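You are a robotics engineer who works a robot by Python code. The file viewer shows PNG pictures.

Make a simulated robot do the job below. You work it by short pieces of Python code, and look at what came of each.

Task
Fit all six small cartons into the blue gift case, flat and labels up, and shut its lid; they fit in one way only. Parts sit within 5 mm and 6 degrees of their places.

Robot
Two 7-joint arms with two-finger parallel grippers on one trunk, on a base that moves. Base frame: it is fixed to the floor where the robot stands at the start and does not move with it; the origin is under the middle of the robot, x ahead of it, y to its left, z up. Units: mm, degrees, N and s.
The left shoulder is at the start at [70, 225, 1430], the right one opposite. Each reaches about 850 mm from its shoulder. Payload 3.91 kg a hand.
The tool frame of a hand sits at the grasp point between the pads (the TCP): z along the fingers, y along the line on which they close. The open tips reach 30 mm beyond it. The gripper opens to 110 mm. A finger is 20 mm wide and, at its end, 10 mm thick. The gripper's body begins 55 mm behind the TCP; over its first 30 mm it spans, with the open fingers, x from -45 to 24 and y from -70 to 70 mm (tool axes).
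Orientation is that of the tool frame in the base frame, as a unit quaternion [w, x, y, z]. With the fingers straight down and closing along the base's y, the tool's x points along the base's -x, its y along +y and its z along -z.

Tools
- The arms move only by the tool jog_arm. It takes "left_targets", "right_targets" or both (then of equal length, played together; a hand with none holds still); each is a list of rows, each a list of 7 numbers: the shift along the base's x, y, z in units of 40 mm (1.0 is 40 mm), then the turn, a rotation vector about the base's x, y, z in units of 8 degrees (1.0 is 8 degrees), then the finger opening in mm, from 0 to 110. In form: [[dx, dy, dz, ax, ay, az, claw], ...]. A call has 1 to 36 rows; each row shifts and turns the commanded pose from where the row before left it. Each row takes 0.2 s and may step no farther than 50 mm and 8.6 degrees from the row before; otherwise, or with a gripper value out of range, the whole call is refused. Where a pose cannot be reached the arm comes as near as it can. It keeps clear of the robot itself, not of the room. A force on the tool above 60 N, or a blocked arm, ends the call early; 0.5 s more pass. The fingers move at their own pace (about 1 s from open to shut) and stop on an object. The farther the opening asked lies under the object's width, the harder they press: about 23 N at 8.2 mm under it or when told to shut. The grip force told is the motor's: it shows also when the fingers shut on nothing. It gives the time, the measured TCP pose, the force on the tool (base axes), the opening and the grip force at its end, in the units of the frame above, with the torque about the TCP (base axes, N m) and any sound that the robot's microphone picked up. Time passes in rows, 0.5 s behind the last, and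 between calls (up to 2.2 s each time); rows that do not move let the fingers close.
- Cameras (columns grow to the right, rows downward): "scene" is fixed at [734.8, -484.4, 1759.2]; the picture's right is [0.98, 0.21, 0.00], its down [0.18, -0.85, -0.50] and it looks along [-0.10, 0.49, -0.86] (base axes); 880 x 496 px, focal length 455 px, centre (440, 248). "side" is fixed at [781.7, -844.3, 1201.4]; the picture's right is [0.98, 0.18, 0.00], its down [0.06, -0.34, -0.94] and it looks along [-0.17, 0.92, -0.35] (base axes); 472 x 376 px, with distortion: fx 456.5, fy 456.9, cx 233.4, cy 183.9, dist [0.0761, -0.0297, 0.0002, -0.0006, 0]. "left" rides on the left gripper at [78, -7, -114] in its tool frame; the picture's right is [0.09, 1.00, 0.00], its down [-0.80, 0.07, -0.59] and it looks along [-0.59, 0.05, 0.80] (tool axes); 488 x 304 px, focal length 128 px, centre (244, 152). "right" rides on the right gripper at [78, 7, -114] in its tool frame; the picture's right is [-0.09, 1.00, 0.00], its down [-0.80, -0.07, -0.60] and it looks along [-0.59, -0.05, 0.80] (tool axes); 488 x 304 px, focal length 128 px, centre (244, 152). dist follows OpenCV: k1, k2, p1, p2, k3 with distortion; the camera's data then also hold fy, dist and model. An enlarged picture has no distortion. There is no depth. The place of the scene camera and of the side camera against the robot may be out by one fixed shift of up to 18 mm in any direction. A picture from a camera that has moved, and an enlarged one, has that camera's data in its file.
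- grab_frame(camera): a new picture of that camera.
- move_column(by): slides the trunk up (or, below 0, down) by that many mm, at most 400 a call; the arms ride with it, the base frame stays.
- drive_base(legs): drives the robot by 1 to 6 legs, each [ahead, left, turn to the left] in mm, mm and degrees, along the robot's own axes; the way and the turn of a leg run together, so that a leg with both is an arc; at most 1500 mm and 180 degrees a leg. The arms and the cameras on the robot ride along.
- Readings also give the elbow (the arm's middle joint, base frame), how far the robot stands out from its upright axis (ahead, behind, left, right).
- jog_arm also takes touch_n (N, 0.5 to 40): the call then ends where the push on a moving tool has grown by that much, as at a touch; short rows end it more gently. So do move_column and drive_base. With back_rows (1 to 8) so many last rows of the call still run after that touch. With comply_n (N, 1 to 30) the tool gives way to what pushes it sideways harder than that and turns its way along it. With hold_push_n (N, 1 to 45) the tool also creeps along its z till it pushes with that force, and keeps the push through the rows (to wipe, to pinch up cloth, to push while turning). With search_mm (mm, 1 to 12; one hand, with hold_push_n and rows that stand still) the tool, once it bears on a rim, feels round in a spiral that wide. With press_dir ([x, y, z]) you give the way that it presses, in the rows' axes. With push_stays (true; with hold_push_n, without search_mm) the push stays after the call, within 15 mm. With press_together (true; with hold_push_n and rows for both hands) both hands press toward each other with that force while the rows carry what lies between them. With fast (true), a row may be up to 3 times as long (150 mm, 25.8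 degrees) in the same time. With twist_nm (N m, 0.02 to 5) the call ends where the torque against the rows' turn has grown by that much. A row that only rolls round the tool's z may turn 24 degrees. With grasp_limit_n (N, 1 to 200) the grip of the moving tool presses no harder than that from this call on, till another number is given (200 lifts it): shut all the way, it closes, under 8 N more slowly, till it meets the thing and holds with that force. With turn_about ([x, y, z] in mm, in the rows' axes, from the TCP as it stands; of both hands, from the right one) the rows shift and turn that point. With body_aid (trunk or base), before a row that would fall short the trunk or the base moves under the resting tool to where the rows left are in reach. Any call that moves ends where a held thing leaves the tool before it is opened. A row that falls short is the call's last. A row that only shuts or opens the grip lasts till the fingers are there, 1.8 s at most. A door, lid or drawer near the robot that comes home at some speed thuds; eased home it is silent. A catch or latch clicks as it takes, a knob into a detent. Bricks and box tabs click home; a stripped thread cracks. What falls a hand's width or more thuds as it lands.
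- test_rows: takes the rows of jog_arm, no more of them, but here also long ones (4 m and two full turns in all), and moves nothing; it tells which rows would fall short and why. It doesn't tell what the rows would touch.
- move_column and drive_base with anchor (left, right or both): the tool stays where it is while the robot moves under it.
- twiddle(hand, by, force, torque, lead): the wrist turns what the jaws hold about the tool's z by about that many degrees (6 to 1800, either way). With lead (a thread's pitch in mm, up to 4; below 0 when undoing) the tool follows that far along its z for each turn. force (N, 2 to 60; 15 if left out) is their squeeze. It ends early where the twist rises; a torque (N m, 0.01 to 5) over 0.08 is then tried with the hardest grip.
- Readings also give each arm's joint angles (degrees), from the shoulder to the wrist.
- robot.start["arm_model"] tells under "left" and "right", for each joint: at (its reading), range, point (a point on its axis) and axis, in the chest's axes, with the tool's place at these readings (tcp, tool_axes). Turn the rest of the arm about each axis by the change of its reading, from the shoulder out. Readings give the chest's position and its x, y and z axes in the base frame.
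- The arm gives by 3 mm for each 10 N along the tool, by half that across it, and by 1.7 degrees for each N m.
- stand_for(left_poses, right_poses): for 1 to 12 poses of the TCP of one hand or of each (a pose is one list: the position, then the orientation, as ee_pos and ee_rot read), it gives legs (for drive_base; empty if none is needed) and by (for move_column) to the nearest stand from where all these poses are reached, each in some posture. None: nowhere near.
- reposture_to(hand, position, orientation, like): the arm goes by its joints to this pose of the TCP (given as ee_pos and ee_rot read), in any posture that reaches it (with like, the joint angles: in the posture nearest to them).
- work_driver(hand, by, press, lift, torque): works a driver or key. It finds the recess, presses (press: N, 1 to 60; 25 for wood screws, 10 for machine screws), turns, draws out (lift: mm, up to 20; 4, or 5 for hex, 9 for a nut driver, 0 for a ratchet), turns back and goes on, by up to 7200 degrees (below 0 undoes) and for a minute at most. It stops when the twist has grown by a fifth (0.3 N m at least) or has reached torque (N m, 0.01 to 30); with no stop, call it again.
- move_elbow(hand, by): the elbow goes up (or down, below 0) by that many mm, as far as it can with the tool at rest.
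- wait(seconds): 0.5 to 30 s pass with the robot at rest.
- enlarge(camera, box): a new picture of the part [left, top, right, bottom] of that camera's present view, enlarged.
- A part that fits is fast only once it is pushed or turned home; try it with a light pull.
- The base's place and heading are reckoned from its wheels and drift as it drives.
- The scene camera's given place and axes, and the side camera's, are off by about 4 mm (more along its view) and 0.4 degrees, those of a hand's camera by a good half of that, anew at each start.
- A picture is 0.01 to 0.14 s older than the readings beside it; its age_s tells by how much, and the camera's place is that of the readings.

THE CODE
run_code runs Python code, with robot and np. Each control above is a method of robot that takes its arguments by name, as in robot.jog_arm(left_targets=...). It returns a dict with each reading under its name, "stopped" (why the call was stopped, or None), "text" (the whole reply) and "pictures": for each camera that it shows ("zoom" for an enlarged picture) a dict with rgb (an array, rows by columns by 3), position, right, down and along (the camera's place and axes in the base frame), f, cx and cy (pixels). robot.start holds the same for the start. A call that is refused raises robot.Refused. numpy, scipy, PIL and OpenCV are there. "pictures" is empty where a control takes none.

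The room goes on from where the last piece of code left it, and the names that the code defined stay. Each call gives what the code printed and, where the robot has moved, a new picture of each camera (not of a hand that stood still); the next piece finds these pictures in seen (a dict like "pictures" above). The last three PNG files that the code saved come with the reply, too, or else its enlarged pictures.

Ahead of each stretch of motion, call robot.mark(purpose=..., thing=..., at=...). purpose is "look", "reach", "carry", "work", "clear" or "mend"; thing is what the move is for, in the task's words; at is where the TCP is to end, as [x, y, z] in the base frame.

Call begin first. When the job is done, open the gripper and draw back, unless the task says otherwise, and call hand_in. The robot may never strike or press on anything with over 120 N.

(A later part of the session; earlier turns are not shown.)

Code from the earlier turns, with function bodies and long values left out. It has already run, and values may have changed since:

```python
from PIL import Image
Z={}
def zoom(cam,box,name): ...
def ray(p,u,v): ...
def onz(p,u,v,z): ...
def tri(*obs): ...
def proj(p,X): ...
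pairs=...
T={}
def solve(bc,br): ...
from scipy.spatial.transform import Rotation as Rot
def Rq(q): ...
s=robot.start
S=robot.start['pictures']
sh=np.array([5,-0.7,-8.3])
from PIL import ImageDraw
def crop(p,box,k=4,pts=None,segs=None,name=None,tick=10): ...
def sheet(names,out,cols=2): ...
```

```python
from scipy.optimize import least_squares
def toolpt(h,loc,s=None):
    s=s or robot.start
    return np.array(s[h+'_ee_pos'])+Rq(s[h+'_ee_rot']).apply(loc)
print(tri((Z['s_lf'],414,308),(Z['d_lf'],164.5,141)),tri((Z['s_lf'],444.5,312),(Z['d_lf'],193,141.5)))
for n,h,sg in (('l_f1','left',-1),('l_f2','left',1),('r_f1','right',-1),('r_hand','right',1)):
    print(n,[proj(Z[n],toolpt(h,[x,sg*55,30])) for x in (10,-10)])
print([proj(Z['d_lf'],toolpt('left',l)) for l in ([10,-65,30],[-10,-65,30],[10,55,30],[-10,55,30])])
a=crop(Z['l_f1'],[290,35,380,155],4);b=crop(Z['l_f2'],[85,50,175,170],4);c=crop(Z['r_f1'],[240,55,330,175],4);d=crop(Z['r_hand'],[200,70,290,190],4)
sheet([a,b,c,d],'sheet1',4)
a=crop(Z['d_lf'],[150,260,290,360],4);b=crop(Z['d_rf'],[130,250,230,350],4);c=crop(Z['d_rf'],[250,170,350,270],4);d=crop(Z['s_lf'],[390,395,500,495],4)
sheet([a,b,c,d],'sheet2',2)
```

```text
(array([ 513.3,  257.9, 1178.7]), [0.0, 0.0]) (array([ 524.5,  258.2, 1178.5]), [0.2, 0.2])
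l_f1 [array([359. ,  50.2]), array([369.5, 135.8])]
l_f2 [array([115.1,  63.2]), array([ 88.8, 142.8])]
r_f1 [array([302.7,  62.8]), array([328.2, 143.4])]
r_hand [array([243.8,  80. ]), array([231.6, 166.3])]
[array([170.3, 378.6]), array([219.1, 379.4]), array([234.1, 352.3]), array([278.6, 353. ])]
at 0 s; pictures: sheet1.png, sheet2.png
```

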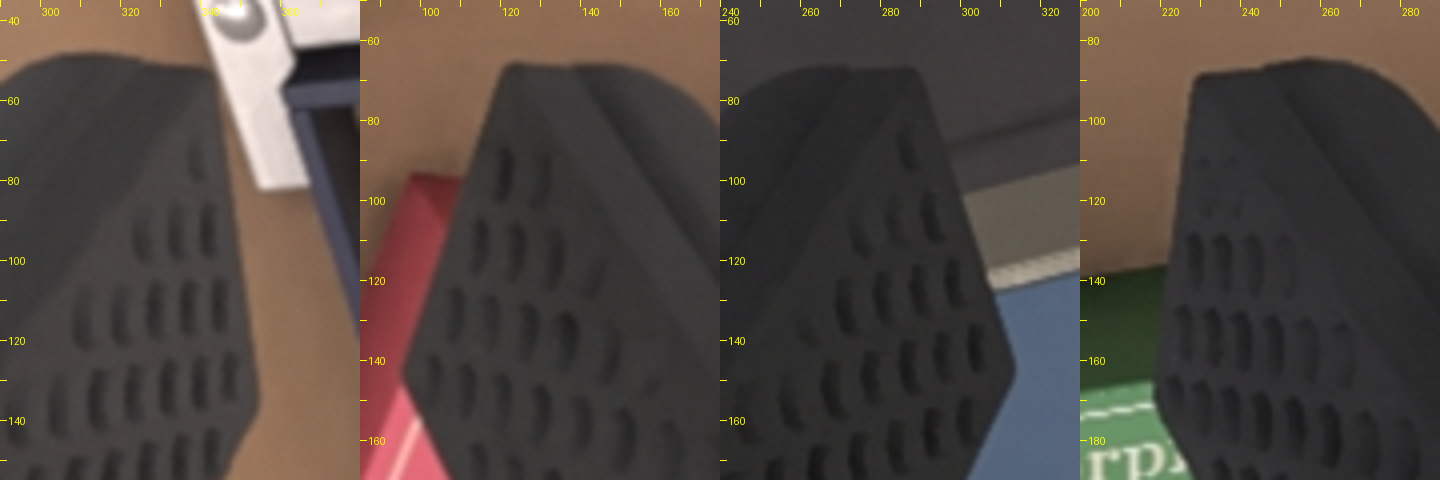

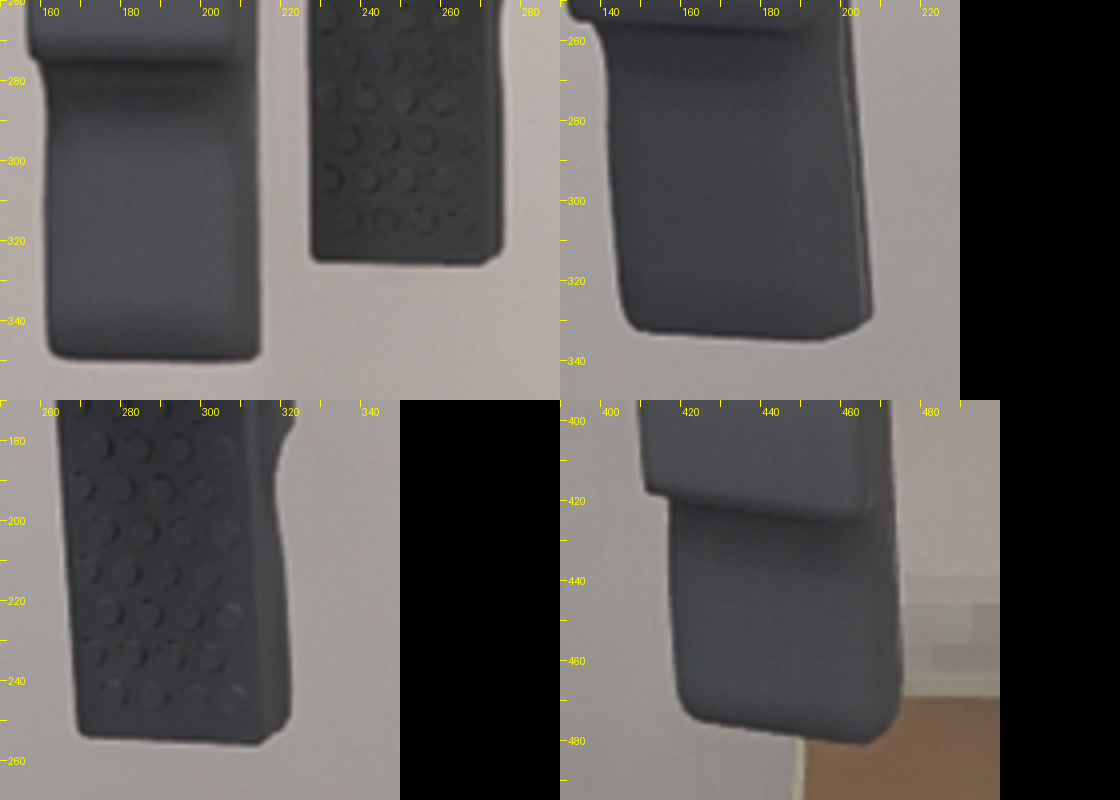

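```python
for n,p in Z.items():
    p['cam']={'s':'scene','d':'side','l':'left','r':'right'}[n[0]]; p['st']=robot.start
def corr(p,c):
    # c: dict cam -> (shift in camera axes, rotvec deg in camera axes)
    t,w=c[p['cam']]
    M=np.array([p['right'],p['down'],p['along']],float).T
    U,_,Vt=np.linalg.svd(M);M=U@Vt
    pos=np.array(p['position'])+M@t+(c['shift'] if p['cam'] in('scene','side') else 0)
    M2=M@Rot.from_rotvec(np.radians(w)).as_matrix()
    q=dict(p);q.update(position=pos,right=M2[:,0],down=M2[:,1],along=M2[:,2]);return q
obs={k:list(v) for k,v in pairs.items() if k not in('blk4',)}
extra={'caseFL':[('l_case',420,72),('r_top',226,151)],'caseFR':[('l_case',63,116)],
'lip1':[('l_top',340,49)],'lip2':[('l_top',313,125)],'lip3':[('l_top',215,113)],'lip4':[('l_top',236,34)],
'hand1':[('l_hand',351,97)],'hand2':[('l_hand',377,166)],'hand3':[('l_hand',149,169),('r_hand',88,244)],'hand4':[('l_hand',114,104),('r_hand',79,187)],
'can1':[('l_top',255,263),('r_top',446,68)],'can4':[('l_top',218,192),('r_top',297,136)],'can3':[('r_top',302,183),('l_top',102,256)],'can2':[('l_f2',50,53)],
'per1':[('r_top',444,215)],'per4':[('r_top',327,218)],'per3':[('r_top',273,268)],'per2':[('r_top',384,265)]}
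# candle corners as seen by the right hand camera
extra['can1']=[('l_top',255,263),('r_top',443,120)]; extra['can4']=[('l_top',218,192),('r_top',446,68)];extra['can3']=[('l_top',102,256),('r_top',297,136)];extra['can2']=[('l_f2',50,53),('r_top',302,183)]
for k,v in extra.items(): obs[k]+=v
fobs=[ # picture, hand, feature, u, v
('l_f1','left',('pad',1,-1),343.5,51.5),('l_f1','left',('pad',-1,-1),355.3,136),('l_f2','left',('pad',1,1),121.5,65),('l_f2','left',('pad',-1,1),95.5,146),
('r_f1','right',('pad',1,-1),288.5,71.5),('r_f1','right',('pad',-1,-1),314,147.5),('r_hand','right',('pad',1,1),229,88.5),('r_hand','right',('pad',-1,1),218.3,170.5),
('d_lf','left',('pad',1,1),227.7,325.7),('d_lf','left',('pad',-1,1),271,326.3),('d_rf','right',('pad',1,1),269.5,254.3),('d_rf','right',('pad',-1,1),316,256.3),('d_rf','right',('pad',-1,-1),208.5,329.5),
('s_rf','right',('scr',0,-1),340,326),('s_rf','right',('scr',1,-1),377,332),('d_rf','right',('scr',0,-1),130,113),('d_rf','right',('scr',1,-1),161,114),
('s_lf','left',('scr',0,-1),414,308),('s_lf','left',('scr',1,-1),444.5,312),('d_lf','left',('scr',0,-1),164.5,141),('d_lf','left',('scr',1,-1),193,141.5)]
cams=['scene','side','left','right'];keys=list(obs)
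def unpack(x):
    c={cm:(x[6*i:6*i+3],x[6*i+3:6*i+6]) for i,cm in enumerate(cams)};c['shift']=x[24:27]
    return c,x[27:34],x[34:].reshape(-1,3)
def floc(ft,g,w):
    if ft[0]=='pad': return [ft[1]*(10+g[0]),ft[2]*(w/2+g[1]),30+g[2]]
    return [-ft[2]*(g[3] if ft[1]==0 else g[4]),ft[2]*(w/2+g[5]),g[6]]
def res(x):
    c,g,P=unpack(x);r=[];Q={n:corr(p,c) for n,p in Z.items()}
    for k,X in zip(keys,P):
        for n,u,v in obs[k]: r+=list((proj(Q[n],X)-[u,v])/1.0)
    for n,h,ft,u,v in fobs:
        s=Z[n]['st'];r+=list((proj(Q[n],toolpt(h,floc(ft,g,s[h+'_gripper_width']),s))-[u,v])/1.0)
    for cm in cams:
        k=1 if cm in('scene','side') else .55
        r+=list(c[cm][0]/(k*np.array([3,3,5])))+list(c[cm][1]/(k*.3))
    r+=list(c['shift']/10)+list(g[:3]/[.5,1.5,.7])
    tops=[P[i][2] for i,k in enumerate(keys) if k[-1] in '1234' and k[:3]!='blk']
    r+=list((np.array(tops)-np.mean(tops))/.5)
    return np.array(r)
x0=np.r_[np.zeros(27),0,0,0,5,-5,15,-50,np.array([T[k] for k in keys]).ravel()]
sol=least_squares(res,x0,loss='soft_l1')
C,g,P=unpack(sol.x);W=dict(zip(keys,P))
np.set_printoptions(precision=2)
print(C,g,np.sqrt(np.mean(sol.fun**2)))
Q={n:corr(p,C) for n,p in Z.items()}
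for k in keys: print(k,W[k],W[k]-T[k],[(n,np.round(proj(Q[n],W[k])-[u,v],1).tolist()) for n,u,v in obs[k]])
for n,h,ft,u,v in fobs: print(n,ft,proj(Q[n],toolpt(h,floc(ft,g,110)))-[u,v])
```

```text
{'scene': (array([0.58, 0.93, 4.52]), array([-0.52, -0.08,  0.12])), 'side': (array([-0.38, -1.12,  1.01]), array([-0.12,  0.01,  0.09])), 'left': (array([ 1.75, -0.67,  4.48]), array([ 0.04, -0.33,  0.19])), 'right': (array([ 2.94, -0.71, -1.65]), array([ 0.1 ,  0.02, -0.02])), 'shift': array([ 0.92,  8.33, -9.8 ])} [ -0.34   0.64  -0.23   5.44  -5.59  16.34 -48.74] 0.7850597495126762
soap1 [ 816.12 -248.82  827.07] [-0.12 -2.08 -3.83] [('s_soap', [0.4, 0.1]), ('d_soap', [-0.4, -0.1])]
soap2 [ 857.23 -281.18  827.06] [-0.81 -1.66 -3.68] [('s_soap', [-0.2, 0.0]), ('d_soap', [0.2, -0.1])]
soap3 [ 792.11 -364.88  827.38] [ 0.17 -0.31 -3.4 ] [('s_soap', [-0.1, -0.2]), ('d_soap', [0.1, 0.4])]
soap4 [ 750.66 -332.96  827.61] [ 0.87 -0.61 -3.77] [('s_soap', [0.4, -0.3]), ('d_soap', [-0.4, 0.7])]
hand1 [574.06  80.48 827.25] [ 4.03 -7.42 -4.88] [('s_mid', [0.3, -0.3]), ('d_hand', [-1.0, 0.5]), ('l_hand', [0.0, 0.7])]
hand2 [608.27  84.51 827.23] [ 3.84 -8.15 -4.33] [('s_mid', [0.4, 0.4]), ('d_hand', [0.2, -0.3]), ('l_hand', [0.2, -1.6])]
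hand3 [621.12 -38.31 827.07] [ 2.96 -5.72 -4.12] [('s_mid', [-2.0, 0.3]), ('d_hand', [0.2, -0.4]), ('l_hand', [1.6, -0.0]), ('r_hand', [-0.5, 0.8])]
hand4 [587.03 -42.1  827.2 ] [ 3.96 -5.3  -4.4 ] [('s_mid', [0.3, 0.2]), ('d_hand', [0.6, 0.2]), ('l_hand', [-0.9, -0.8]), ('r_hand', [1.0, -0.3])]
hand3b [620.92 -38.21 800.94] [ 3.26 -5.73 -3.79] [('s_mid', [-0.2, -0.0]), ('d_hand', [0.1, 0.0])]
hand4b [586.98 -42.39 801.06] [ 3.84 -5.61 -3.76] [('s_mid', [0.3, 0.0]), ('d_hand', [-0.3, -0.0])]
bath1 [751.62  79.58 827.15] [ 1.18 -7.84 -4.72] [('s_mid', [-0.3, -0.1]), ('d_bath', [0.2, 0.0])]
bath2 [816.01  53.95 827.17] [ 0.08 -7.32 -4.77] [('s_mid', [0.0, -0.0]), ('d_bath', [0.0, 0.1])]
bath3 [803.59  22.3  826.63] [ 0.25 -7.17 -4.14] [('s_mid', [0.2, 0.4]), ('d_bath', [-0.1, -0.9])]
bath4 [738.39  48.42 827.04] [ 1.39 -7.3  -4.54] [('s_mid', [-0.1, 0.1]), ('d_bath', [0.1, -0.2])]
bath3b [804.15  24.39 798.56] [ 0.23 -7.16 -4.  ] [('s_mid', [0.0, 0.0]), ('d_bath', [-0.0, 0.0])]
lip1 [479.56 507.53 826.97] [  6.76 -18.32  -4.82] [('s_top', [-0.7, -0.6]), ('d_top', [-0.5, 0.2]), ('l_top', [-0.2, 1.8])]
lip2 [513.43 507.05 827.04] [  6.87 -19.77  -3.97] [('s_top', [0.4, 0.2]), ('d_top', [0.3, -0.7]), ('l_top', [-0.1, -0.9])]
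lip3 [511.94 453.98 827.24] [  6.66 -17.59  -4.45] [('s_top', [0.2, 0.2]), ('d_top', [0.7, -0.1]), ('l_top', [0.0, -1.1])]
lip4 [477.46 454.37 827.1 ] [  7.12 -18.54  -4.04] [('s_top', [-0.5, 0.9]), ('d_top', [-0.6, -0.3]), ('l_top', [0.7, 1.7])]
lip3b [511.47 453.56 802.4 ] [  6.42 -17.7   -3.97] [('s_top', [0.0, 0.0]), ('d_top', [-0.0, -0.0])]
can1 [589.78 501.61 827.12] [  4.73 -17.73  -5.38] [('s_top', [-0.2, -0.5]), ('d_top', [0.1, 0.8]), ('l_top', [-0.4, -0.1]), ('r_top', [0.2, 0.5])]
can2 [634.99 447.93 826.98] [  4.   -17.7   -4.46] [('s_top', [0.7, 0.4]), ('d_top', [-0.4, -0.2]), ('l_f2', [-0.3, 0.2]), ('r_top', [0.6, -0.4])]
can3 [595.3  413.74 826.83] [  3.98 -17.04  -4.07] [('s_top', [-0.8, 0.2]), ('d_top', [-2.3, -0.8]), ('l_top', [3.5, 3.7]), ('r_top', [-1.1, 1.7])]
can4 [550.49 467.29 827.44] [  5.88 -17.51  -4.79] [('s_top', [0.7, -0.0]), ('d_top', [0.4, 0.2]), ('l_top', [-0.1, -2.1]), ('r_top', [-0.0, -0.3])]
per1 [676.09 580.53 827.15] [  3.45 -21.6   -4.83] [('s_top', [-0.6, 0.5]), ('d_case', [1.1, 0.4]), ('r_top', [0.7, 0.2])]
per2 [727.97 579.89 826.96] [  1.98 -21.04  -4.53] [('s_top', [0.0, -0.9]), ('d_case', [-0.5, -0.6]), ('r_top', [-1.9, 0.1])]
per3 [723.18 491.35 827.01] [  2.16 -19.14  -4.25] [('s_top', [0.3, 0.0]), ('d_case', [-0.3, -0.7]), ('r_top', [-0.3, -0.4])]
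per4 [670.83 492.46 827.26] [  3.31 -18.69  -4.8 ] [('s_top', [0.5, 0.3]), ('d_case', [-0.2, 0.2]), ('r_top', [0.3, -0.3])]
per3b [722.97 491.92 801.08] [  2.14 -18.95  -4.16] [('s_top', [0.0, 0.0]), ('d_case', [-0.0, -0.0])]
caseFL [604.68 381.49 820.46] [  4.16 -14.55  -5.04] [('s_case', [-0.5, -0.6]), ('d_case', [0.3, 0.5]), ('l_case', [-0.6, 6.9]), ('r_top', [0.2, -2.2])]
caseFR [643.25 179.74 820.81] [ 3.29 -9.31 -4.96] [('s_case', [-0.2, -0.9]), ('d_case', [1.1, 0.4]), ('l_case', [-0.9, -1.0])]
blk1 [709.28 340.63 828.3 ] [  2.24 -14.16  -4.82] [('s_case', [-0.2, -0.0]), ('d_case', [0.2, 0.0])]
blk4b [715.6  309.06 804.76] [  2.07 -13.63  -4.28] [('s_case', [-0.2, -0.0]), ('d_case', [0.2, 0.0])]
lidL [782.66 415.17 947.05] [  0.97 -14.82  -7.49] [('s_lid', [0.1, 0.0]), ('d_lid', [-0.1, 0.0])]
lidR [832.98 216.02 942.9 ] [-0.03 -9.53 -7.34] [('s_lid', [0.3, 0.0]), ('d_lid', [-0.3, 0.0])]
l_f1 ('pad', 1, -1) [-0.11  0.72]
l_f1 ('pad', -1, -1) [0.08 1.13]
l_f2 ('pad', 1, 1) [ 0.18 -0.58]
l_f2 ('pad', -1, 1) [ 0.03 -2.31]
r_f1 ('pad', 1, -1) [-0.14 -0.57]
r_f1 ('pad', -1, -1) [-0.31  0.14]
r_hand ('pad', 1, 1) [0.25 0.08]
r_hand ('pad', -1, 1) [0.25 0.28]
d_lf ('pad', 1, 1) [0.13 0.39]
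d_lf ('pad', -1, 1) [0.15 0.34]
d_rf ('pad', 1, 1) [ 0.18 -0.27]
d_rf ('pad', -1, 1) [-0.49 -0.2 ]
d_rf ('pad', -1, -1) [ 0.03 -0.04]
s_rf ('scr', 0, -1) [-0.4  -0.53]
s_rf ('scr', 1, -1) [-0.38  0.61]
d_rf ('scr', 0, -1) [ 0.01 -0.27]
d_rf ('scr', 1, -1) [ 0.02 -0.24]
s_lf ('scr', 0, -1) [0.22 0.06]
s_lf ('scr', 1, -1) [0.42 0.27]
d_lf ('scr', 0, -1) [0.26 0.53]
d_lf ('scr', 1, -1) [-0.25  0.05]
at 0 s; pictures: none, as the robot has not moved
```

```python
for n in ['soap','hand','bath','lip','can','per']:
    P=[W[n+str(i)] for i in (1,2,3,4)]
    print(n,[round(float(np.linalg.norm(P[i]-P[(i+1)%4])),1) for i in range(4)],np.mean(P,0))
p=Z['s_case']
sheet([crop(p,[110,40,200,110],5),crop(p,[400,35,490,105],5),crop(p,[110,395,200,465],5),crop(p,[400,395,490,465],5),crop(p,[350,135,440,205],5),crop(p,[350,185,470,255],5)],'sheet1',2)
p=Z['d_case']
sheet([crop(p,[35,165,125,240],5),crop(p,[310,165,400,240],5),crop(p,[50,305,140,376],5),crop(p,[275,195,385,280],5)],'sheet2',2)
p=Z['l_case']
sheet([crop(p,[370,40,460,110],5),crop(p,[35,75,125,145],5),crop(p,[370,230,460,300],5),crop(p,[90,234,180,304],5),crop(p,[265,210,355,295],5)],'sheet3',2)
```

```text
soap [52.3, 106.0, 52.3, 106.6] [ 804.03 -306.96  827.28]
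hand [34.4, 123.5, 34.3, 123.3] [597.62  21.14 827.19]
bath [69.3, 34.0, 70.2, 33.9] [777.4   51.06 827.  ]
lip [33.9, 53.1, 34.5, 53.2] [495.6  480.73 827.09]
can [70.2, 52.4, 69.8, 52.2] [592.64 457.64 827.09]
per [51.9, 88.7, 52.4, 88.2] [699.52 536.06 827.1 ]
at 0 s; pictures: sheet1.png, sheet2.png, sheet3.png
```

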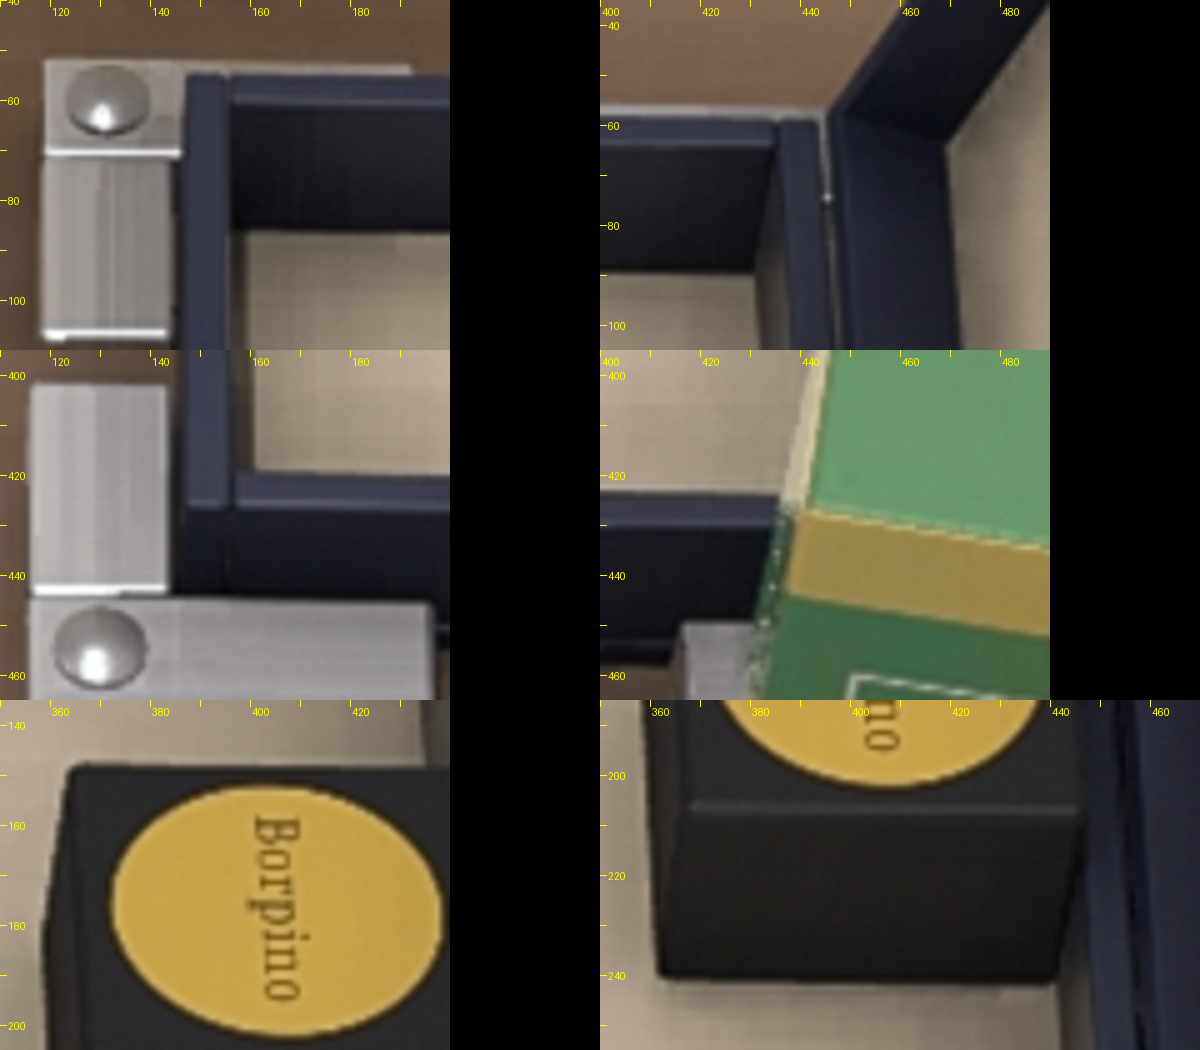

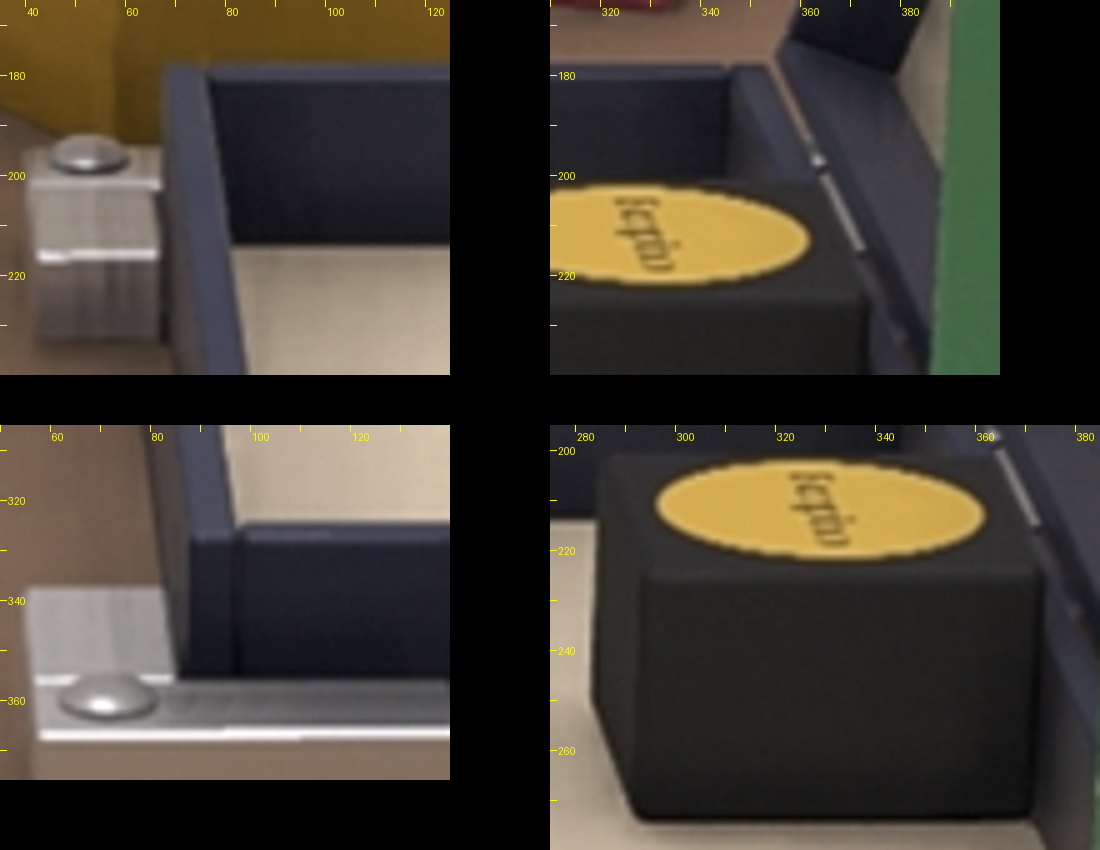

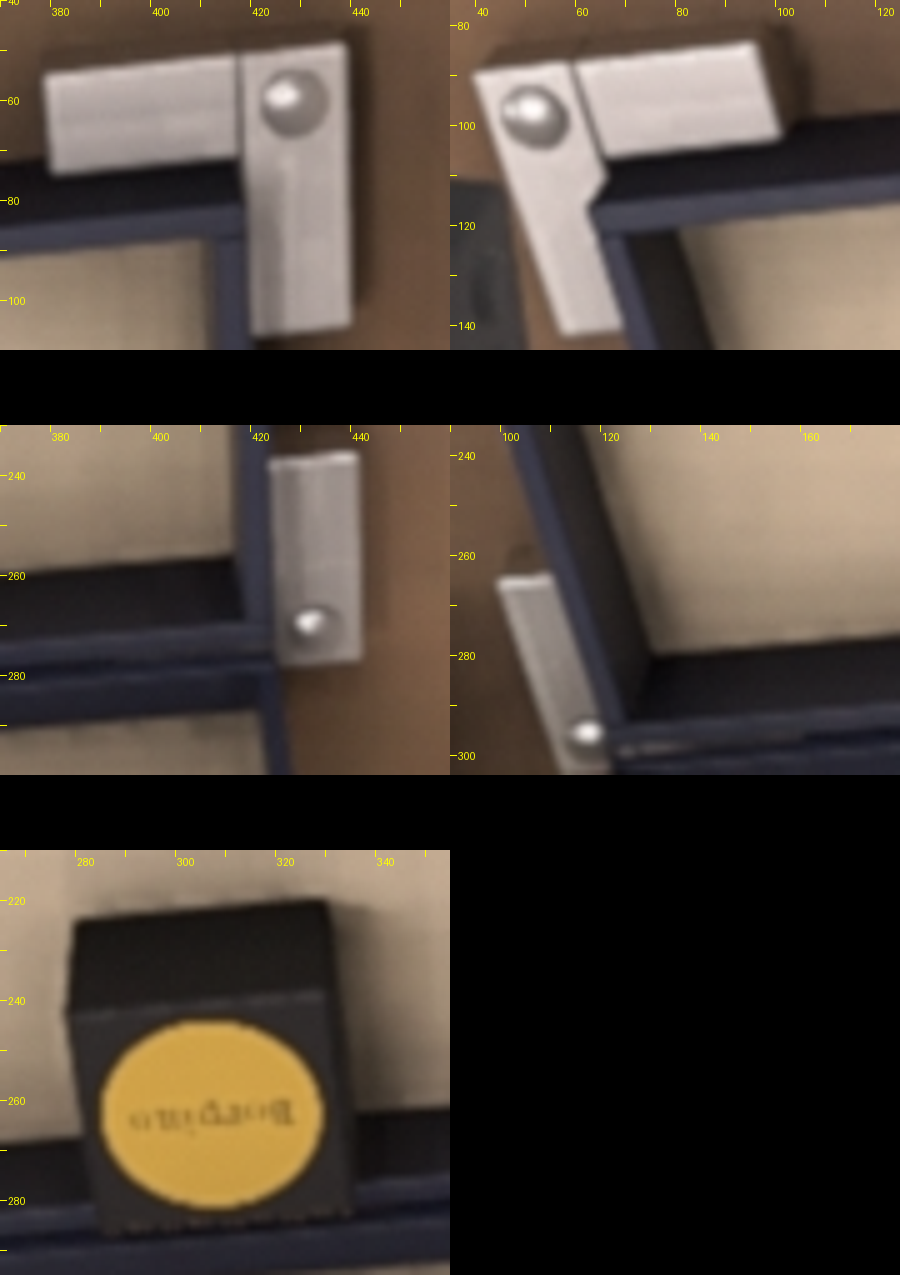

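```python
dims={'soap':(6,3),'hand':(7,2),'bath':(4,2),'lip':(3,2),'can':(4,3),'per':(5,3)}
def rz(a): a=np.radians(a); return np.array([[np.cos(a),-np.sin(a),0],[np.sin(a),np.cos(a),0],[0,0,1]])
cobs={'s_case':{'oFL':(147,54.5),'iFL':(155.8,61),'fFL':(159.3,86.2),'oBL':(443.5,58.8),'iBL':(435.3,64.8),'fBL':(430.7,89.8),'oFR':(147.3,426.5),'iFR':(156.5,419.5),'tFL':(363.7,147.7),'tFR':(365,207),'tBR':(446,208),'bFR':(361.5,240.8),'bBR':(441.3,242)},
'd_case':{'oFL':(67.3,177.5),'iFL':(77,181),'oBL':(354,177.7),'iBL':(346,181),'oFR':(88,329),'iFR':(97.5,324.5),'tFL':(285,200.8),'tFR':(293,225.5),'tBR':(373,225),'bFR':(291.5,274.5),'bBR':(371,274),'bFL':(283,250)},
'l_case':{'oFL':(419,80.5),'iFL':(413.3,87.3),'oFR':(62.3,116.3),'iFR':(69.5,121.7),'fBL':(416.7,256),'iBL':(419,269),'oBL':(424.5,275),'fBR':(130.3,279.8),'iBR':(124.5,293),'bFL':(330.7,219.7),'bFR':(280,224),'tFL':(330.5,237.5),'tFR':(278,243),'tBL':(335,283),'tBR':(285.5,287)}}
# case frame: origin inner front-left, +a depth (away from robot), +b to the robot's right
def casept(k,cp):
    x,y,yaw,D,L,t,zf,zr,a0,a1,b0,b1,zb=cp
    B=k[1]=='B';Rr=k[2]=='R'
    if k[0]=='o': q=(D+t if B else -t, L+t if Rr else -t, zr)
    elif k[0] in 'if': q=(D if B else 0, L if Rr else 0, zr if k[0]=='i' else zf)
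    else: q=(a1 if B else a0,b1 if Rr else b0, zb if k[0]=='t' else zf)
    return np.array([x,y,0])+rz(yaw)@np.array([q[0],-q[1],q[2]])
names=list(dims);init={};sgn={}
for n in names:
    P=np.array([W[n+str(i)] for i in (1,2,3,4)]);c=P.mean(0)
    e=[P[0]-P[1],P[1]-P[2]];e=max(e,key=np.linalg.norm);yaw=np.degrees(np.arctan2(e[1],e[0]))%180
    init[n]=[c[0],c[1],yaw];sgn[n]=np.sign((P-c)@rz(yaw))[:,:2]
def unpack2(x):
    c={cm:(x[6*i:6*i+3],x[6*i+3:6*i+6]) for i,cm in enumerate(cams)};c['shift']=x[24:27]
    return c,x[27:34],x[34:47],x[47:51],dict(zip(names,x[51:].reshape(-1,3)))
def res2(x):
    c,g,cp,(U,gap,zt,H),B=unpack2(x);r=[];Q={n:corr(p,c) for n,p in Z.items()}
    for k,v in obs.items():
        n=k.rstrip('1234b') if not k.startswith('bath') else 'bath'
        if n not in names: continue
        i=int(k[len(n)])-1
        X=np.array([B[n][0],B[n][1],zt-(H if k[-1]=='b' else 0)])+rz(B[n][2])@np.r_[sgn[n][i]*(np.array(dims[n])*U-gap)/2,0]
        for m,u,w in v: r+=list(proj(Q[m],X)-[u,w])
    for m,d in cobs.items():
        for k,uv in d.items(): r+=list((proj(Q[m],casept(k,cp))-uv)/.6)
    for n,h,ft,u,v in fobs:
        s=Z[n]['st'];r+=list((proj(Q[n],toolpt(h,floc(ft,g,s[h+'_gripper_width']),s))-[u,v])/1.0)
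    for cm in cams:
        k=1 if cm in('scene','side') else .55
        r+=list(c[cm][0]/(k*np.array([3,3,5])))+list(c[cm][1]/(k*.3))
    r+=list(c['shift']/10)+list(g[:3]/[.5,1.5,.7])
    return np.array(r)
x0=np.r_[sol.x[:34],608,378,11,126,198,3,805,820,91,125,55,89,828,18,2,827,26,np.array([init[n] for n in names]).ravel()]
sol2=least_squares(res2,x0,loss='soft_l1')
C,g,cp,ug,B=unpack2(sol2.x)
print(C,g);print('case',cp);print(ug);print(B,np.sqrt(np.mean(sol2.fun**2)))
sd=np.sqrt(np.diag(np.linalg.inv(sol2.jac.T@sol2.jac)));print(sd[34:])
Q={n:corr(p,C) for n,p in Z.items()}
def tri2(*o): return tri(*[(corr(Z[n],C),u,v) for n,u,v in o])
def tocase(X): q=(np.array(X)-[cp[0],cp[1],0])@rz(cp[2]); return q*[1,-1,1]
def fromcase(q): return np.array([cp[0],cp[1],0])+rz(cp[2])@(np.array(q,float)*[1,-1,1])
for nm,a,b in [('jasTopBL',('s_case',453,350),('d_lid',187,252)),('jasTopBR',('s_case',617,373),('d_lid',358,257)),('jasTopFL',('s_case',439,427),('d_lid',185,280)),('jasTopFR',('s_case',609,452),('d_lid',361,287)),('rack4',('s_mid',573,449),('d_bath',194,153)),('tab1',('s_lid',433,202),('d_lid',325,74)),('lidLo',('s_lid',414,64),('d_lid',288,66)),('lidL',('s_lid',388,55),('d_lid',263,59)),('lidR',('s_lid',463,453),('d_lid',390,176)),('hingeL',('s_case',445.5,57),('d_case',355,176))]:
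    X,e=tri2(a,b);print(nm,X,tocase(X),e)
Sc=corr(dict(S['scene'],cam='scene'),C)
for nm,(u,v,z) in {'wallfloor1':(10,219,0),'wallfloor2':(390,223,0),'tabcornerFL':(415,86,801),'tabFR':(387,495,801),'tabLB':(560,86,801)}.items():
    X=onz(Sc,u,v,z);print(nm,X,tocase(X))
```

```text
{'scene': (array([0.88, 0.9 , 4.5 ]), array([-0.54, -0.13,  0.13])), 'side': (array([-0.63, -1.09,  0.95]), array([-0.12, -0.01,  0.1 ])), 'left': (array([ 1.8 , -0.37,  5.13]), array([ 0.18, -0.34,  0.15])), 'right': (array([ 2.81, -0.76, -1.12]), array([ 0.1 ,  0.06, -0.02])), 'shift': array([ 1.35,  8.54, -9.84])} [ -0.38   0.44  -0.23   5.38  -5.64  16.35 -48.7 ]
case [609.5  378.16  10.73 125.9  197.92   3.96 804.92 820.98  90.82 125.71  55.1   88.51 827.68]
[ 17.9    1.54 827.09  25.79]
{'soap': array([ 803.99, -306.96,   52.06]), 'hand': array([597.46,  21.11,  96.03]), 'bath': array([777.35,  50.9 , 158.19]), 'lip': array([495.25, 480.5 ,  88.2 ]), 'can': array([592.45, 457.36, 130.39]), 'per': array([699.28, 535.72,  86.94])} 1.0346860170207342
[0.37 0.59 0.06 0.25 0.34 0.13 0.86 0.84 0.2  0.27 0.29 0.25 0.86 0.07 0.24 0.82 0.28 0.7  0.57 0.14 0.34 0.47 0.12 0.5  0.58 0.29 0.45 0.74 0.38
 0.42 0.71 0.25 0.46 0.84 0.23]
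jasTopBL [759.32 165.19 922.91] [107.54 237.16 922.91] [0.1, 0.1]
jasTopBR [821.11 166.62 923.6 ] [168.51 247.25 923.6 ] [0.4, 0.4]
jasTopFL [759.48 129.71 922.01] [101.09 272.04 922.01] [0.4, 0.4]
jasTopFR [821.84 131.25 922.15] [162.65 282.14 922.15] [0.1, 0.1]
rack4 [762.17 -44.74 878.23] [ 71.25 443.93 878.23] [0.4, 0.4]
tab1 [808.   324.16 959.38] [184.98  90.02 959.38] [0.4, 0.4]
lidLo [793.77 414.84 944.23] [187.88  -1.71 944.23] [0.1, 0.1]
lidL [782.53 414.71 947.04] [176.82  -3.68 947.04] [0.0, 0.0]
lidR [832.87 215.72 942.88] [189.22 201.2  942.88] [0.1, 0.1]
hingeL [737.07 406.58 821.85] [130.63  -4.16 821.85] [0.0, 0.0]
wallfloor1 [-1440.38   239.01     0.  ] [-2039.93  -245.02     0.  ]
wallfloor2 [275.14 576.86   0.  ] [-291.5  -257.48    0.  ]
tabcornerFL [433.31 580.92 801.  ] [-135.35 -232.02  801.  ]
tabFR [ 635.29 -476.72  801.  ] [-133.86  844.73  801.  ]
tabLB [857.88 669.33 801.  ] [ 298.26 -239.81  801.  ]
at 0 s; pictures: none, as the robot has not moved
```

```python
R0=Rot.from_quat([0,1,0,0])
def ori(th): return Rot.from_euler('z',th,degrees=True)*R0
def quat(R): q=R.as_quat(); return [q[3],q[0],q[1],q[2]]
def pose(p,th): return [float(a) for a in p]+[float(a) for a in quat(ori(th))]
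CY=cp[2]
slot={'soap':(27,54),'can':(90,27),'lip':(72,81),'per':(45,135),'hand':(63,180),'bath':(108,126)}
plan={'hand':('right',96,CY),'soap':('right',52,CY+90),'bath':('right',-21.8,CY-90),'per':('left',-3,CY-90),'can':('left',-49.6,CY),'lip':('left',-91.8,CY-90)}
LP=[];RP=[]
for n,(h,t0,t1) in plan.items():
    L_=LP if h=='left' else RP
    L_.append(pose([B[n][0],B[n][1],849],t0));L_.append(pose(fromcase([*slot[n],853]),t1))
print(robot.stand_for(left_poses=LP,right_poses=RP))
print(robot.test_rows(right_targets=[[2,2,-2,0,0,3,60]]))
print(robot.test_rows(left_targets=[[1,2,-5,0,0,0,60]]))
```

```text
{'stopped': None, 'text': 'legs: [[300.0, 150.0, 0.0], [0.0, 0.0, 15.0]]\nby: -200.0', 'legs': [[300.0, 150.0, 0.0], [0.0, 0.0, 15.0]], 'by': -200.0, 'pictures': {}}
{'stopped': None, 'text': 'every row is in reach', 'every row is in reach': '', 'pictures': {}}
{'stopped': None, 'text': 'every row is in reach', 'every row is in reach': '', 'pictures': {}}
at 0 s; pictures: scene, side
```

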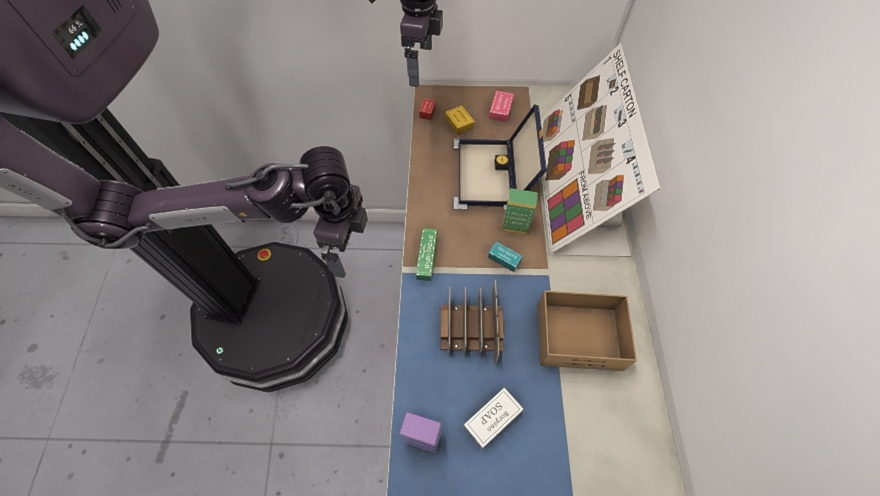

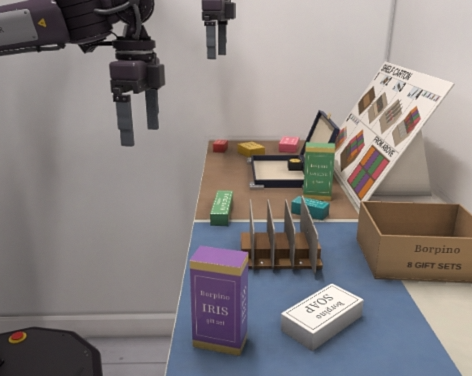

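```python
AM=robot.start['arm_model']
def rodr(ax,a):
    K=np.array([[0,-ax[2],ax[1]],[ax[2],0,-ax[0]],[-ax[1],ax[0],0]]);return np.eye(3)+np.sin(a)*K+(1-np.cos(a))*K@K
MM={h:dict(at=np.array(m['at']),P=np.array(m['point']),A=np.array(m['axis'])/np.linalg.norm(m['axis'],axis=1)[:,None],tcp=np.array(m['tcp']),R=np.array(m['tool_axes']).T,rng=np.array(m['range'])) for h,m in AM.items()}
def fk(h,q,ch):
    m=MM[h];R=ch[1].copy();t=np.array(ch[0],float);Ps=[];As=[]
    for i in range(7):
        Ps.append(R@m['P'][i]+t);As.append(R@m['A'][i])
        Ri=rodr(m['A'][i],np.radians(q[i]-m['at'][i]))
        t=t+R@(m['P'][i]-Ri@m['P'][i]);R=R@Ri
    return R@m['tcp']+t,R@m['R'],np.array(Ps),np.array(As)
def chest(s): return (np.array(s['chest position']),np.array(s['chest axes']).T)
for h in('left','right'):
    p,R,Ps,As=fk(h,robot.start[h+'_joint angles'],chest(robot.start));print(h,p,Ps[3]);
    print([round(float(np.linalg.norm(Ps[i+1]-Ps[i]))) for i in range(6)])
def ik(h,q,ch,p,R,it=60,center=0.0):
    q=np.array(q,float);rng=MM[h]['rng']
    for _ in range(it):
        p0,R0_,Ps,As=fk(h,q,ch)
        e=np.r_[(p-p0)/300,Rot.from_matrix(R@R0_.T).as_rotvec()]
        J=np.r_[np.cross(As,p0-Ps).T/300,As.T]
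        w=np.ones(7)
        for _2 in range(3):
            Jw=J*w;dq=w*(Jw.T@np.linalg.solve(Jw@Jw.T+1e-4*np.eye(6),e))
            if center:
                gq=-center*((q-rng.mean(1))/((rng[:,1]-rng[:,0])/2))**5
                dq+=(np.eye(7)-np.linalg.pinv(J)@J)@gq
            dq=np.degrees(dq);dq*=min(1,8/max(np.abs(dq).max(),1e-9))
            bad=((q+dq<rng[:,0])|(q+dq>rng[:,1]))&(w>0)
            if not bad.any():break
            w[bad]=0
        q=np.clip(q+dq,rng[:,0],rng[:,1])
        if np.linalg.norm(e)<1e-4 and not center:break
    p0,R0_,Ps,As=fk(h,q,ch)
    return q,np.linalg.norm(p-p0)+300*np.linalg.norm(Rot.from_matrix(R@R0_.T).as_rotvec()),Ps
def simpath(h,q,ch,way,center=0.0,verbose=True):
    p,R,_,_=fk(h,q,ch);th=way[0][2] ;out=[]
    th0=np.degrees((Rot.from_matrix(R)*R0.inv()).as_rotvec()[2])
    for nm,P,th in way:
        P=np.array(P,float);n=int(max(np.linalg.norm(P-p)/40,abs(th-th0)/8,1))+1;worst=0;bmin=1e9
        for k in range(1,n+1):
            q,e,Ps=ik(h,q,ch,p+(P-p)*k/n,ori(th0+(th-th0)*k/n).as_matrix(),it=12,center=center);worst=max(worst,e);bmin=min(bmin,tocase(Ps[3])[1])
        p=P;th0=th;out.append((nm,worst,q,Ps))
        if verbose: print('  ',nm.ljust(7),'err %.1f/%.1f'%(e,worst),np.round(q).astype(int),'elbow(case)',np.round(tocase(Ps[3])).astype(int),'bmin',round(bmin),'j5',np.round(tocase(Ps[4])).astype(int))
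    return out
def ways(h):
    w=[]
    for n,(hh,t0,t1) in plan.items():
        if hh!=h: continue
        w+=[(n+'^',[B[n][0],B[n][1],950],t0),(n,[B[n][0],B[n][1],849],t0),(n+'^',[B[n][0],B[n][1],950],t0),('>'+n+'^',fromcase([*slot[n],950]),t1),('>'+n,fromcase([*slot[n],853]),t1),('>'+n+'^',fromcase([*slot[n],950]),t1)]
    return w
def stand(x,y,hd,dz):
    c,Rc=chest(robot.start);return (np.array([x,y,dz])+rz(hd)@c,rz(hd)@Rc)
for st in [(270,40,11,-120)]:
    print(st,tocase([st[0],st[1],0]))
    for h in('left','right'):
        print(h);simpath(h,robot.start[h+'_joint angles'],stand(*st),ways(h),center=0.02)
```

```text
left [ 518.23  319.71 1119.84] [ 266.64  451.61 1415.9 ]
[70, 90, 211, 286, 75, 55]
right [ 471.63  -88.67 1017.67] [ 133.68 -188.95 1137.91]
[70, 90, 211, 286, 75, 55]
(270, 40, 11, -120) [-396.53  269.03    0.  ]
left
   per^    err 0.0/0.0 [  85   57 -101   75  -75    1   94] elbow(case) [-152 -199 1289] bmin -199 j5 [ 117 -137 1215]
   per     err 0.0/0.0 [  73   50 -103   64  -62    1   91] elbow(case) [-133 -176 1246] bmin -193 j5 [ 117 -136 1114]
   per^    err 0.0/0.0 [ 84  57 -99  75 -75   1  94] elbow(case) [-152 -199 1287] bmin -199 j5 [ 117 -137 1215]
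   >per^   err 0.0/0.0 [  89   34 -107  102  -73   -4   67] elbow(case) [ -71 -111 1301] bmin -199 j5 [  50  133 1215]
   >per    err 0.0/0.0 [  79   30 -112   91  -63  -10   60] elbow(case) [ -67  -92 1250] bmin -106 j5 [  56  128 1117]
   >per^   err 0.0/0.0 [  89   35 -107  102  -73   -4   67] elbow(case) [ -71 -112 1299] bmin -112 j5 [  50  133 1215]
   can^    err 0.0/0.0 [  90   73 -109  110  -72   -6   66] elbow(case) [-223 -238 1304] bmin -238 j5 [   3  -88 1214]
   can     err 0.0/0.0 [  76   66 -111   99  -57  -11   60] elbow(case) [-196 -223 1268] bmin -234 j5 [   5  -93 1113]
   can^    err 0.0/0.0 [  85   73 -103  110  -74   -7   65] elbow(case) [-226 -239 1296] bmin -239 j5 [   3  -89 1214]
   >can^   err 0.0/0.0 [  84   47 -100   93  -76   -5  135] elbow(case) [-111 -163 1284] bmin -232 j5 [  94   23 1215]
   >can    err 0.0/0.0 [  74   42 -103   82  -65   -9  129] elbow(case) [-104 -144 1239] bmin -158 j5 [  97   18 1117]
   >can^   err 0.0/0.0 [ 83  47 -99  92 -77  -5 135] elbow(case) [-112 -163 1281] bmin -163 j5 [  95   22 1215]
   lip^    err 0.0/0.0 [  82   93 -103  123  -72  -11   15] elbow(case) [-328 -257 1305] bmin -257 j5 [ -87 -134 1214]
   lip     err 0.0/0.0 [  68   84 -109  111  -52  -16   10] elbow(case) [-283 -253 1284] bmin -257 j5 [ -85 -141 1111]
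   lip^    err 0.0/0.0 [ 75  93 -96 123 -71 -11  15] elbow(case) [-327 -257 1306] bmin -257 j5 [ -87 -134 1214]
   >lip^   err 0.0/0.0 [ 83  42 -98  96 -78  -7  54] elbow(case) [ -94 -143 1276] bmin -254 j5 [  79   76 1214]
   >lip    err 0.0/0.0 [  74   37 -104   86  -66  -11   48] elbow(case) [ -89 -123 1236] bmin -137 j5 [  83   71 1117]
   >lip^   err 0.0/0.0 [  85   42 -101   97  -76   -6   55] elbow(case) [ -93 -142 1284] bmin -142 j5 [  78   77 1215]
right
   hand^   err 0.0/0.0 [ -16   -2  -22  127  -19 -114  -47] elbow(case) [-389  474 1016] bmin 448 j5 [-132  391 1109]
   hand    err 0.0/0.0 [-17   5 -23 114 -18 -97 -44] elbow(case) [-396  512 1017] bmin 488 j5 [-134  398 1030]
   hand^   err 0.0/0.0 [ -15    0  -23  127  -15 -114  -49] elbow(case) [-385  485 1015] bmin 485 j5 [-133  389 1109]
   >hand^  err 0.0/0.0 [  24  -14  -42   81   21 -108   24] elbow(case) [-197  408 1052] bmin 408 j5 [  -2  209 1116]
   >hand   err 0.0/0.0 [ 19 -15 -40  68  20 -93  23] elbow(case) [-217  401 1045] bmin 401 j5 [  -6  209 1039]
   >hand^  err 0.0/0.0 [  24  -14  -42   81   21 -108   24] elbow(case) [-197  408 1052] bmin 405 j5 [  -2  209 1116]
   soap^   err 0.0/0.0 [  14    8   28   95   -1 -111  -70] elbow(case) [-236  543 1027] bmin 431 j5 [   2  676 1113]
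   soap    err 0.0/0.0 [ 11   6  29  83   0 -96 -70] elbow(case) [-251  535 1021] bmin 535 j5 [  -2  674 1031]
   soap^   err 0.0/0.0 [  14    8   28   95    0 -111  -70] elbow(case) [-236  543 1027] bmin 536 j5 [   2  676 1113]
   >soap^  err 73.0/73.0 [  23  -19  -52   78   20 -104  -52] elbow(case) [-208  380 1057] bmin 380 j5 [ -51  149 1116]
   >soap   err 38.3/76.4 [ 23 -23 -44  59 -21 -89 -20] elbow(case) [-206  364 1067] bmin 363 j5 [ -17  149 1052]
   >soap^  err 46.0/46.0 [  22  -23  -50   72   11 -101  -47] elbow(case) [-211  362 1064] bmin 362 j5 [ -49  132 1112]
   bath^   err 0.0/41.2 [  24    4  -35   90   43 -114   23] elbow(case) [-190  503 1042] bmin 362 j5 [  37  342 1109]
   bath    err 0.0/0.0 [ 17  -4 -27  78  42 -96  18] elbow(case) [-223  463 1029] bmin 463 j5 [  32  334 1031]
   bath^   err 0.0/0.0 [  23    4  -33   91   41 -114   25] elbow(case) [-193  500 1040] bmin 478 j5 [  36  344 1110]
   >bath^  err 15.8/15.8 [  32  -23  -37   64   11 -101  122] elbow(case) [-171  366 1086] bmin 364 j5 [  37  173 1124]
   >bath   err 0.0/13.0 [ 40 -23 -32  38 -31 -81 159] elbow(case) [-140  366 1110] bmin 366 j5 [  82  195 1054]
   >bath^  err 15.9/15.9 [  31  -23  -35   64    5 -101  127] elbow(case) [-171  366 1085] bmin 366 j5 [  40  178 1124]
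at 0 s; pictures: none, as the robot has not moved
```

```python
from scipy.optimize import minimize
import time
def keyposes(pl,zup=905):
    K=[]
    for n,(h,t0,t1) in pl.items():
        zu=945 if n=='soap' else zup
        K+=[(h,n,np.array([B[n][0],B[n][1],849.]),t0),(h,n+'^',np.array([B[n][0],B[n][1],zu]),t0),(h,'>'+n,fromcase([*slot[n],853]),t1),(h,'>'+n+'^',fromcase([*slot[n],zup]),t1)]
    return K
def bestmargin(h,ch,p,th,q0):
    R=ori(th).as_matrix();rng=MM[h]['rng']
    def eq(x):
        p0,R0_,Ps,As=fk(h,x[:7]*50,ch);return np.r_[(p-p0)/300,Rot.from_matrix(R@R0_.T).as_rotvec()]
    def ineq(x):
        q=x[:7]*50;p0,R0_,Ps,As=fk(h,q,ch)
        return np.r_[(q-rng[:,0])/50-x[7],(rng[:,1]-q)/50-x[7],(q[3]-25)/50-x[7],(tocase(Ps[3])[1]+130)/300]
    r=minimize(lambda x:-x[7],np.r_[np.array(q0)/50,0],constraints=[{'type':'eq','fun':eq},{'type':'ineq','fun':ineq}],method='SLSQP',options=dict(maxiter=40,ftol=1e-4))
    q=r.x[:7]*50
    return (r.x[7]*50 if np.linalg.norm(eq(r.x))<5e-3 else -99),q,fk(h,q,ch)[2]
def cstand(a,b,hd,dz):
    X=fromcase([a,b,0]);return stand(X[0],X[1],hd,dz)
qd={'right':[15,5,-15,85,0,-95,0],'left':[15,5,15,85,0,95,0]}
for h in qd: print(h,fk(h,qd[h],chest(robot.start))[:2],fk(h,qd[h],chest(robot.start))[2][3])
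print(fk('left',[15,5,-15,85,0,-95,0],chest(robot.start))[:2],fk('left',[15,5,-15,85,0,-95,0],chest(robot.start))[2][3])
Rc=corr(dict(S['right'],cam='right'),C)
print(tocase(onz(Rc,178,119,0)),tocase(onz(Rc,333,72,0)))
```

```text
right (array([ 531.1 , -183.16,  989.74]), array([[-0.97, -0.23,  0.09],
       [-0.24,  0.96, -0.13],
       [-0.06, -0.15, -0.99]])) [ 165.51 -245.86 1145.3 ]
left (array([ 460.33,  336.22, 1376.58]), array([[ 0.93, -0.27, -0.26],
       [ 0.26,  0.96, -0.09],
       [ 0.27,  0.01,  0.96]])) [ 165.24  256.33 1146.18]
(array([530.97, 183.24, 989.74]), array([[-0.97,  0.23,  0.09],
       [ 0.24,  0.96,  0.13],
       [-0.06,  0.15, -0.99]])) [ 165.47  246.03 1145.31]
[ -23.33 1121.81    0.  ] [ -32.58 -209.67    0.  ]
at 0 s; pictures: none, as the robot has not moved
```

```python
qd['left']=[15,5,-15,85,0,-95,0]
def score(st,pl,verbose=False):
    ch=cstand(*st);ms=[]
    for h,n,p,th in keyposes(pl):
        q0=np.array(qd[h],float);q0[6]=0
        q0=ik(h,q0,ch,p,ori(th).as_matrix(),it=30)[0]
        m,q,Ps=bestmargin(h,ch,p,th,q0);ms.append((round(m),h[0]+n))
        if verbose: print(h,n,round(m),np.round(q).astype(int),np.round(tocase(Ps[3])).astype(int))
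    return sorted(ms)
pl=dict(plan);pl['bath']=('right',-21.8,CY-90)
t=time.time()
for a in(-420,-380):
  for b in(140,200):
    for hd in(5,15,25):
      for dz in(-60,-120):
        print((a,b,hd,dz),score((a,b,hd,dz),pl)[:5])
        if time.time()-t>200:break
print(time.time()-t)
```

```text
(-420, 140, 5, -60) [(5, 'r>soap^'), (7, 'r>soap'), (8, 'r>bath'), (8, 'rsoap'), (9, 'r>bath^')]
(-420, 140, 5, -120) [(5, 'r>soap'), (5, 'r>soap^'), (6, 'r>bath^'), (8, 'lcan^'), (8, 'r>bath')]
(-420, 140, 15, -60) [(12, 'r>soap^'), (14, 'l>per^'), (15, 'l>lip^'), (15, 'r>bath^'), (17, 'l>can^')]
(-420, 140, 15, -120) [(8, 'lcan^'), (10, 'llip^'), (10, 'r>hand^'), (10, 'rbath^'), (11, 'rhand^')]
(-420, 140, 25, -60) [(7, 'l>per^'), (9, 'l>lip^'), (9, 'l>per'), (13, 'l>lip'), (15, 'l>can^')]
(-420, 140, 25, -120) [(7, 'l>per'), (7, 'l>per^'), (8, 'llip^'), (8, 'r>hand^'), (9, 'l>lip')]
(-420, 200, 5, -60) [(-5, 'r>bath'), (-4, 'r>soap'), (-2, 'r>soap^'), (1, 'r>bath^'), (9, 'r>hand^')]
(-420, 200, 5, -120) [(-3, 'r>soap^'), (-2, 'r>soap'), (0, 'r>bath^'), (1, 'r>bath'), (8, 'lcan^')]
(-420, 200, 15, -60) [(6, 'r>soap^'), (8, 'r>soap'), (11, 'r>bath^'), (12, 'r>bath'), (16, 'r>hand^')]
(-420, 200, 15, -120) [(6, 'r>soap'), (6, 'r>soap^'), (7, 'rsoap^'), (8, 'lcan^'), (9, 'llip^')]
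(-420, 200, 25, -60) [(12, 'l>per^'), (13, 'l>lip^'), (13, 'r>soap^'), (15, 'rsoap^'), (16, 'r>bath^')]
(-420, 200, 25, -120) [(6, 'rsoap^'), (8, 'llip^'), (9, 'lcan^'), (9, 'r>hand^'), (9, 'rbath^')]
(-380, 140, 5, -60) [(9, 'r>soap^'), (10, 'r>bath^'), (10, 'r>soap'), (12, 'r>bath'), (17, 'r>hand^')]
(-380, 140, 5, -120) [(8, 'l>can^'), (8, 'l>lip^'), (9, 'l>per^'), (9, 'lcan^'), (9, 'llip^')]
(-380, 140, 15, -60) [(16, 'r>bath^'), (16, 'r>soap^'), (17, 'l>per^'), (17, 'rsoap^'), (18, 'lcan^')]
(-380, 140, 15, -120) [(8, 'lcan^'), (8, 'rsoap^'), (9, 'r>hand^'), (9, 'rbath^'), (10, 'l>can^')]
(-380, 140, 25, -60) [(11, 'l>per^'), (12, 'l>lip^'), (14, 'l>can^'), (14, 'l>per'), (16, 'rsoap^')]
(-380, 140, 25, -120) [(6, 'rhand^'), (7, 'rsoap^'), (8, 'lcan^'), (8, 'r>hand^'), (8, 'rbath^')]
(-380, 200, 5, -60) [(1, 'r>soap'), (1, 'r>soap^'), (4, 'r>bath'), (4, 'r>bath^'), (12, 'r>hand^')]
(-380, 200, 5, -120) [(1, 'r>soap'), (1, 'r>soap^'), (3, 'r>bath^'), (4, 'r>bath'), (7, 'rsoap^')]
(-380, 200, 15, -60) [(9, 'r>soap^'), (11, 'r>bath^'), (11, 'r>soap'), (14, 'r>bath'), (14, 'rsoap^')]
(-380, 200, 15, -120) [(5, 'rsoap^'), (8, 'lcan^'), (9, 'l>can^'), (9, 'l>lip^'), (9, 'l>per^')]
(-380, 200, 25, -60) [(13, 'rsoap^'), (15, 'r>soap^'), (16, 'l>lip^'), (16, 'l>per^'), (17, 'l>can^')]
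(-380, 200, 25, -120) [(4, 'rsoap^'), (8, 'lcan^'), (8, 'r>hand^'), (8, 'rbath^'), (8, 'rhand^')]
52.64105296134949
at 0 s; pictures: none, as the robot has not moved
```

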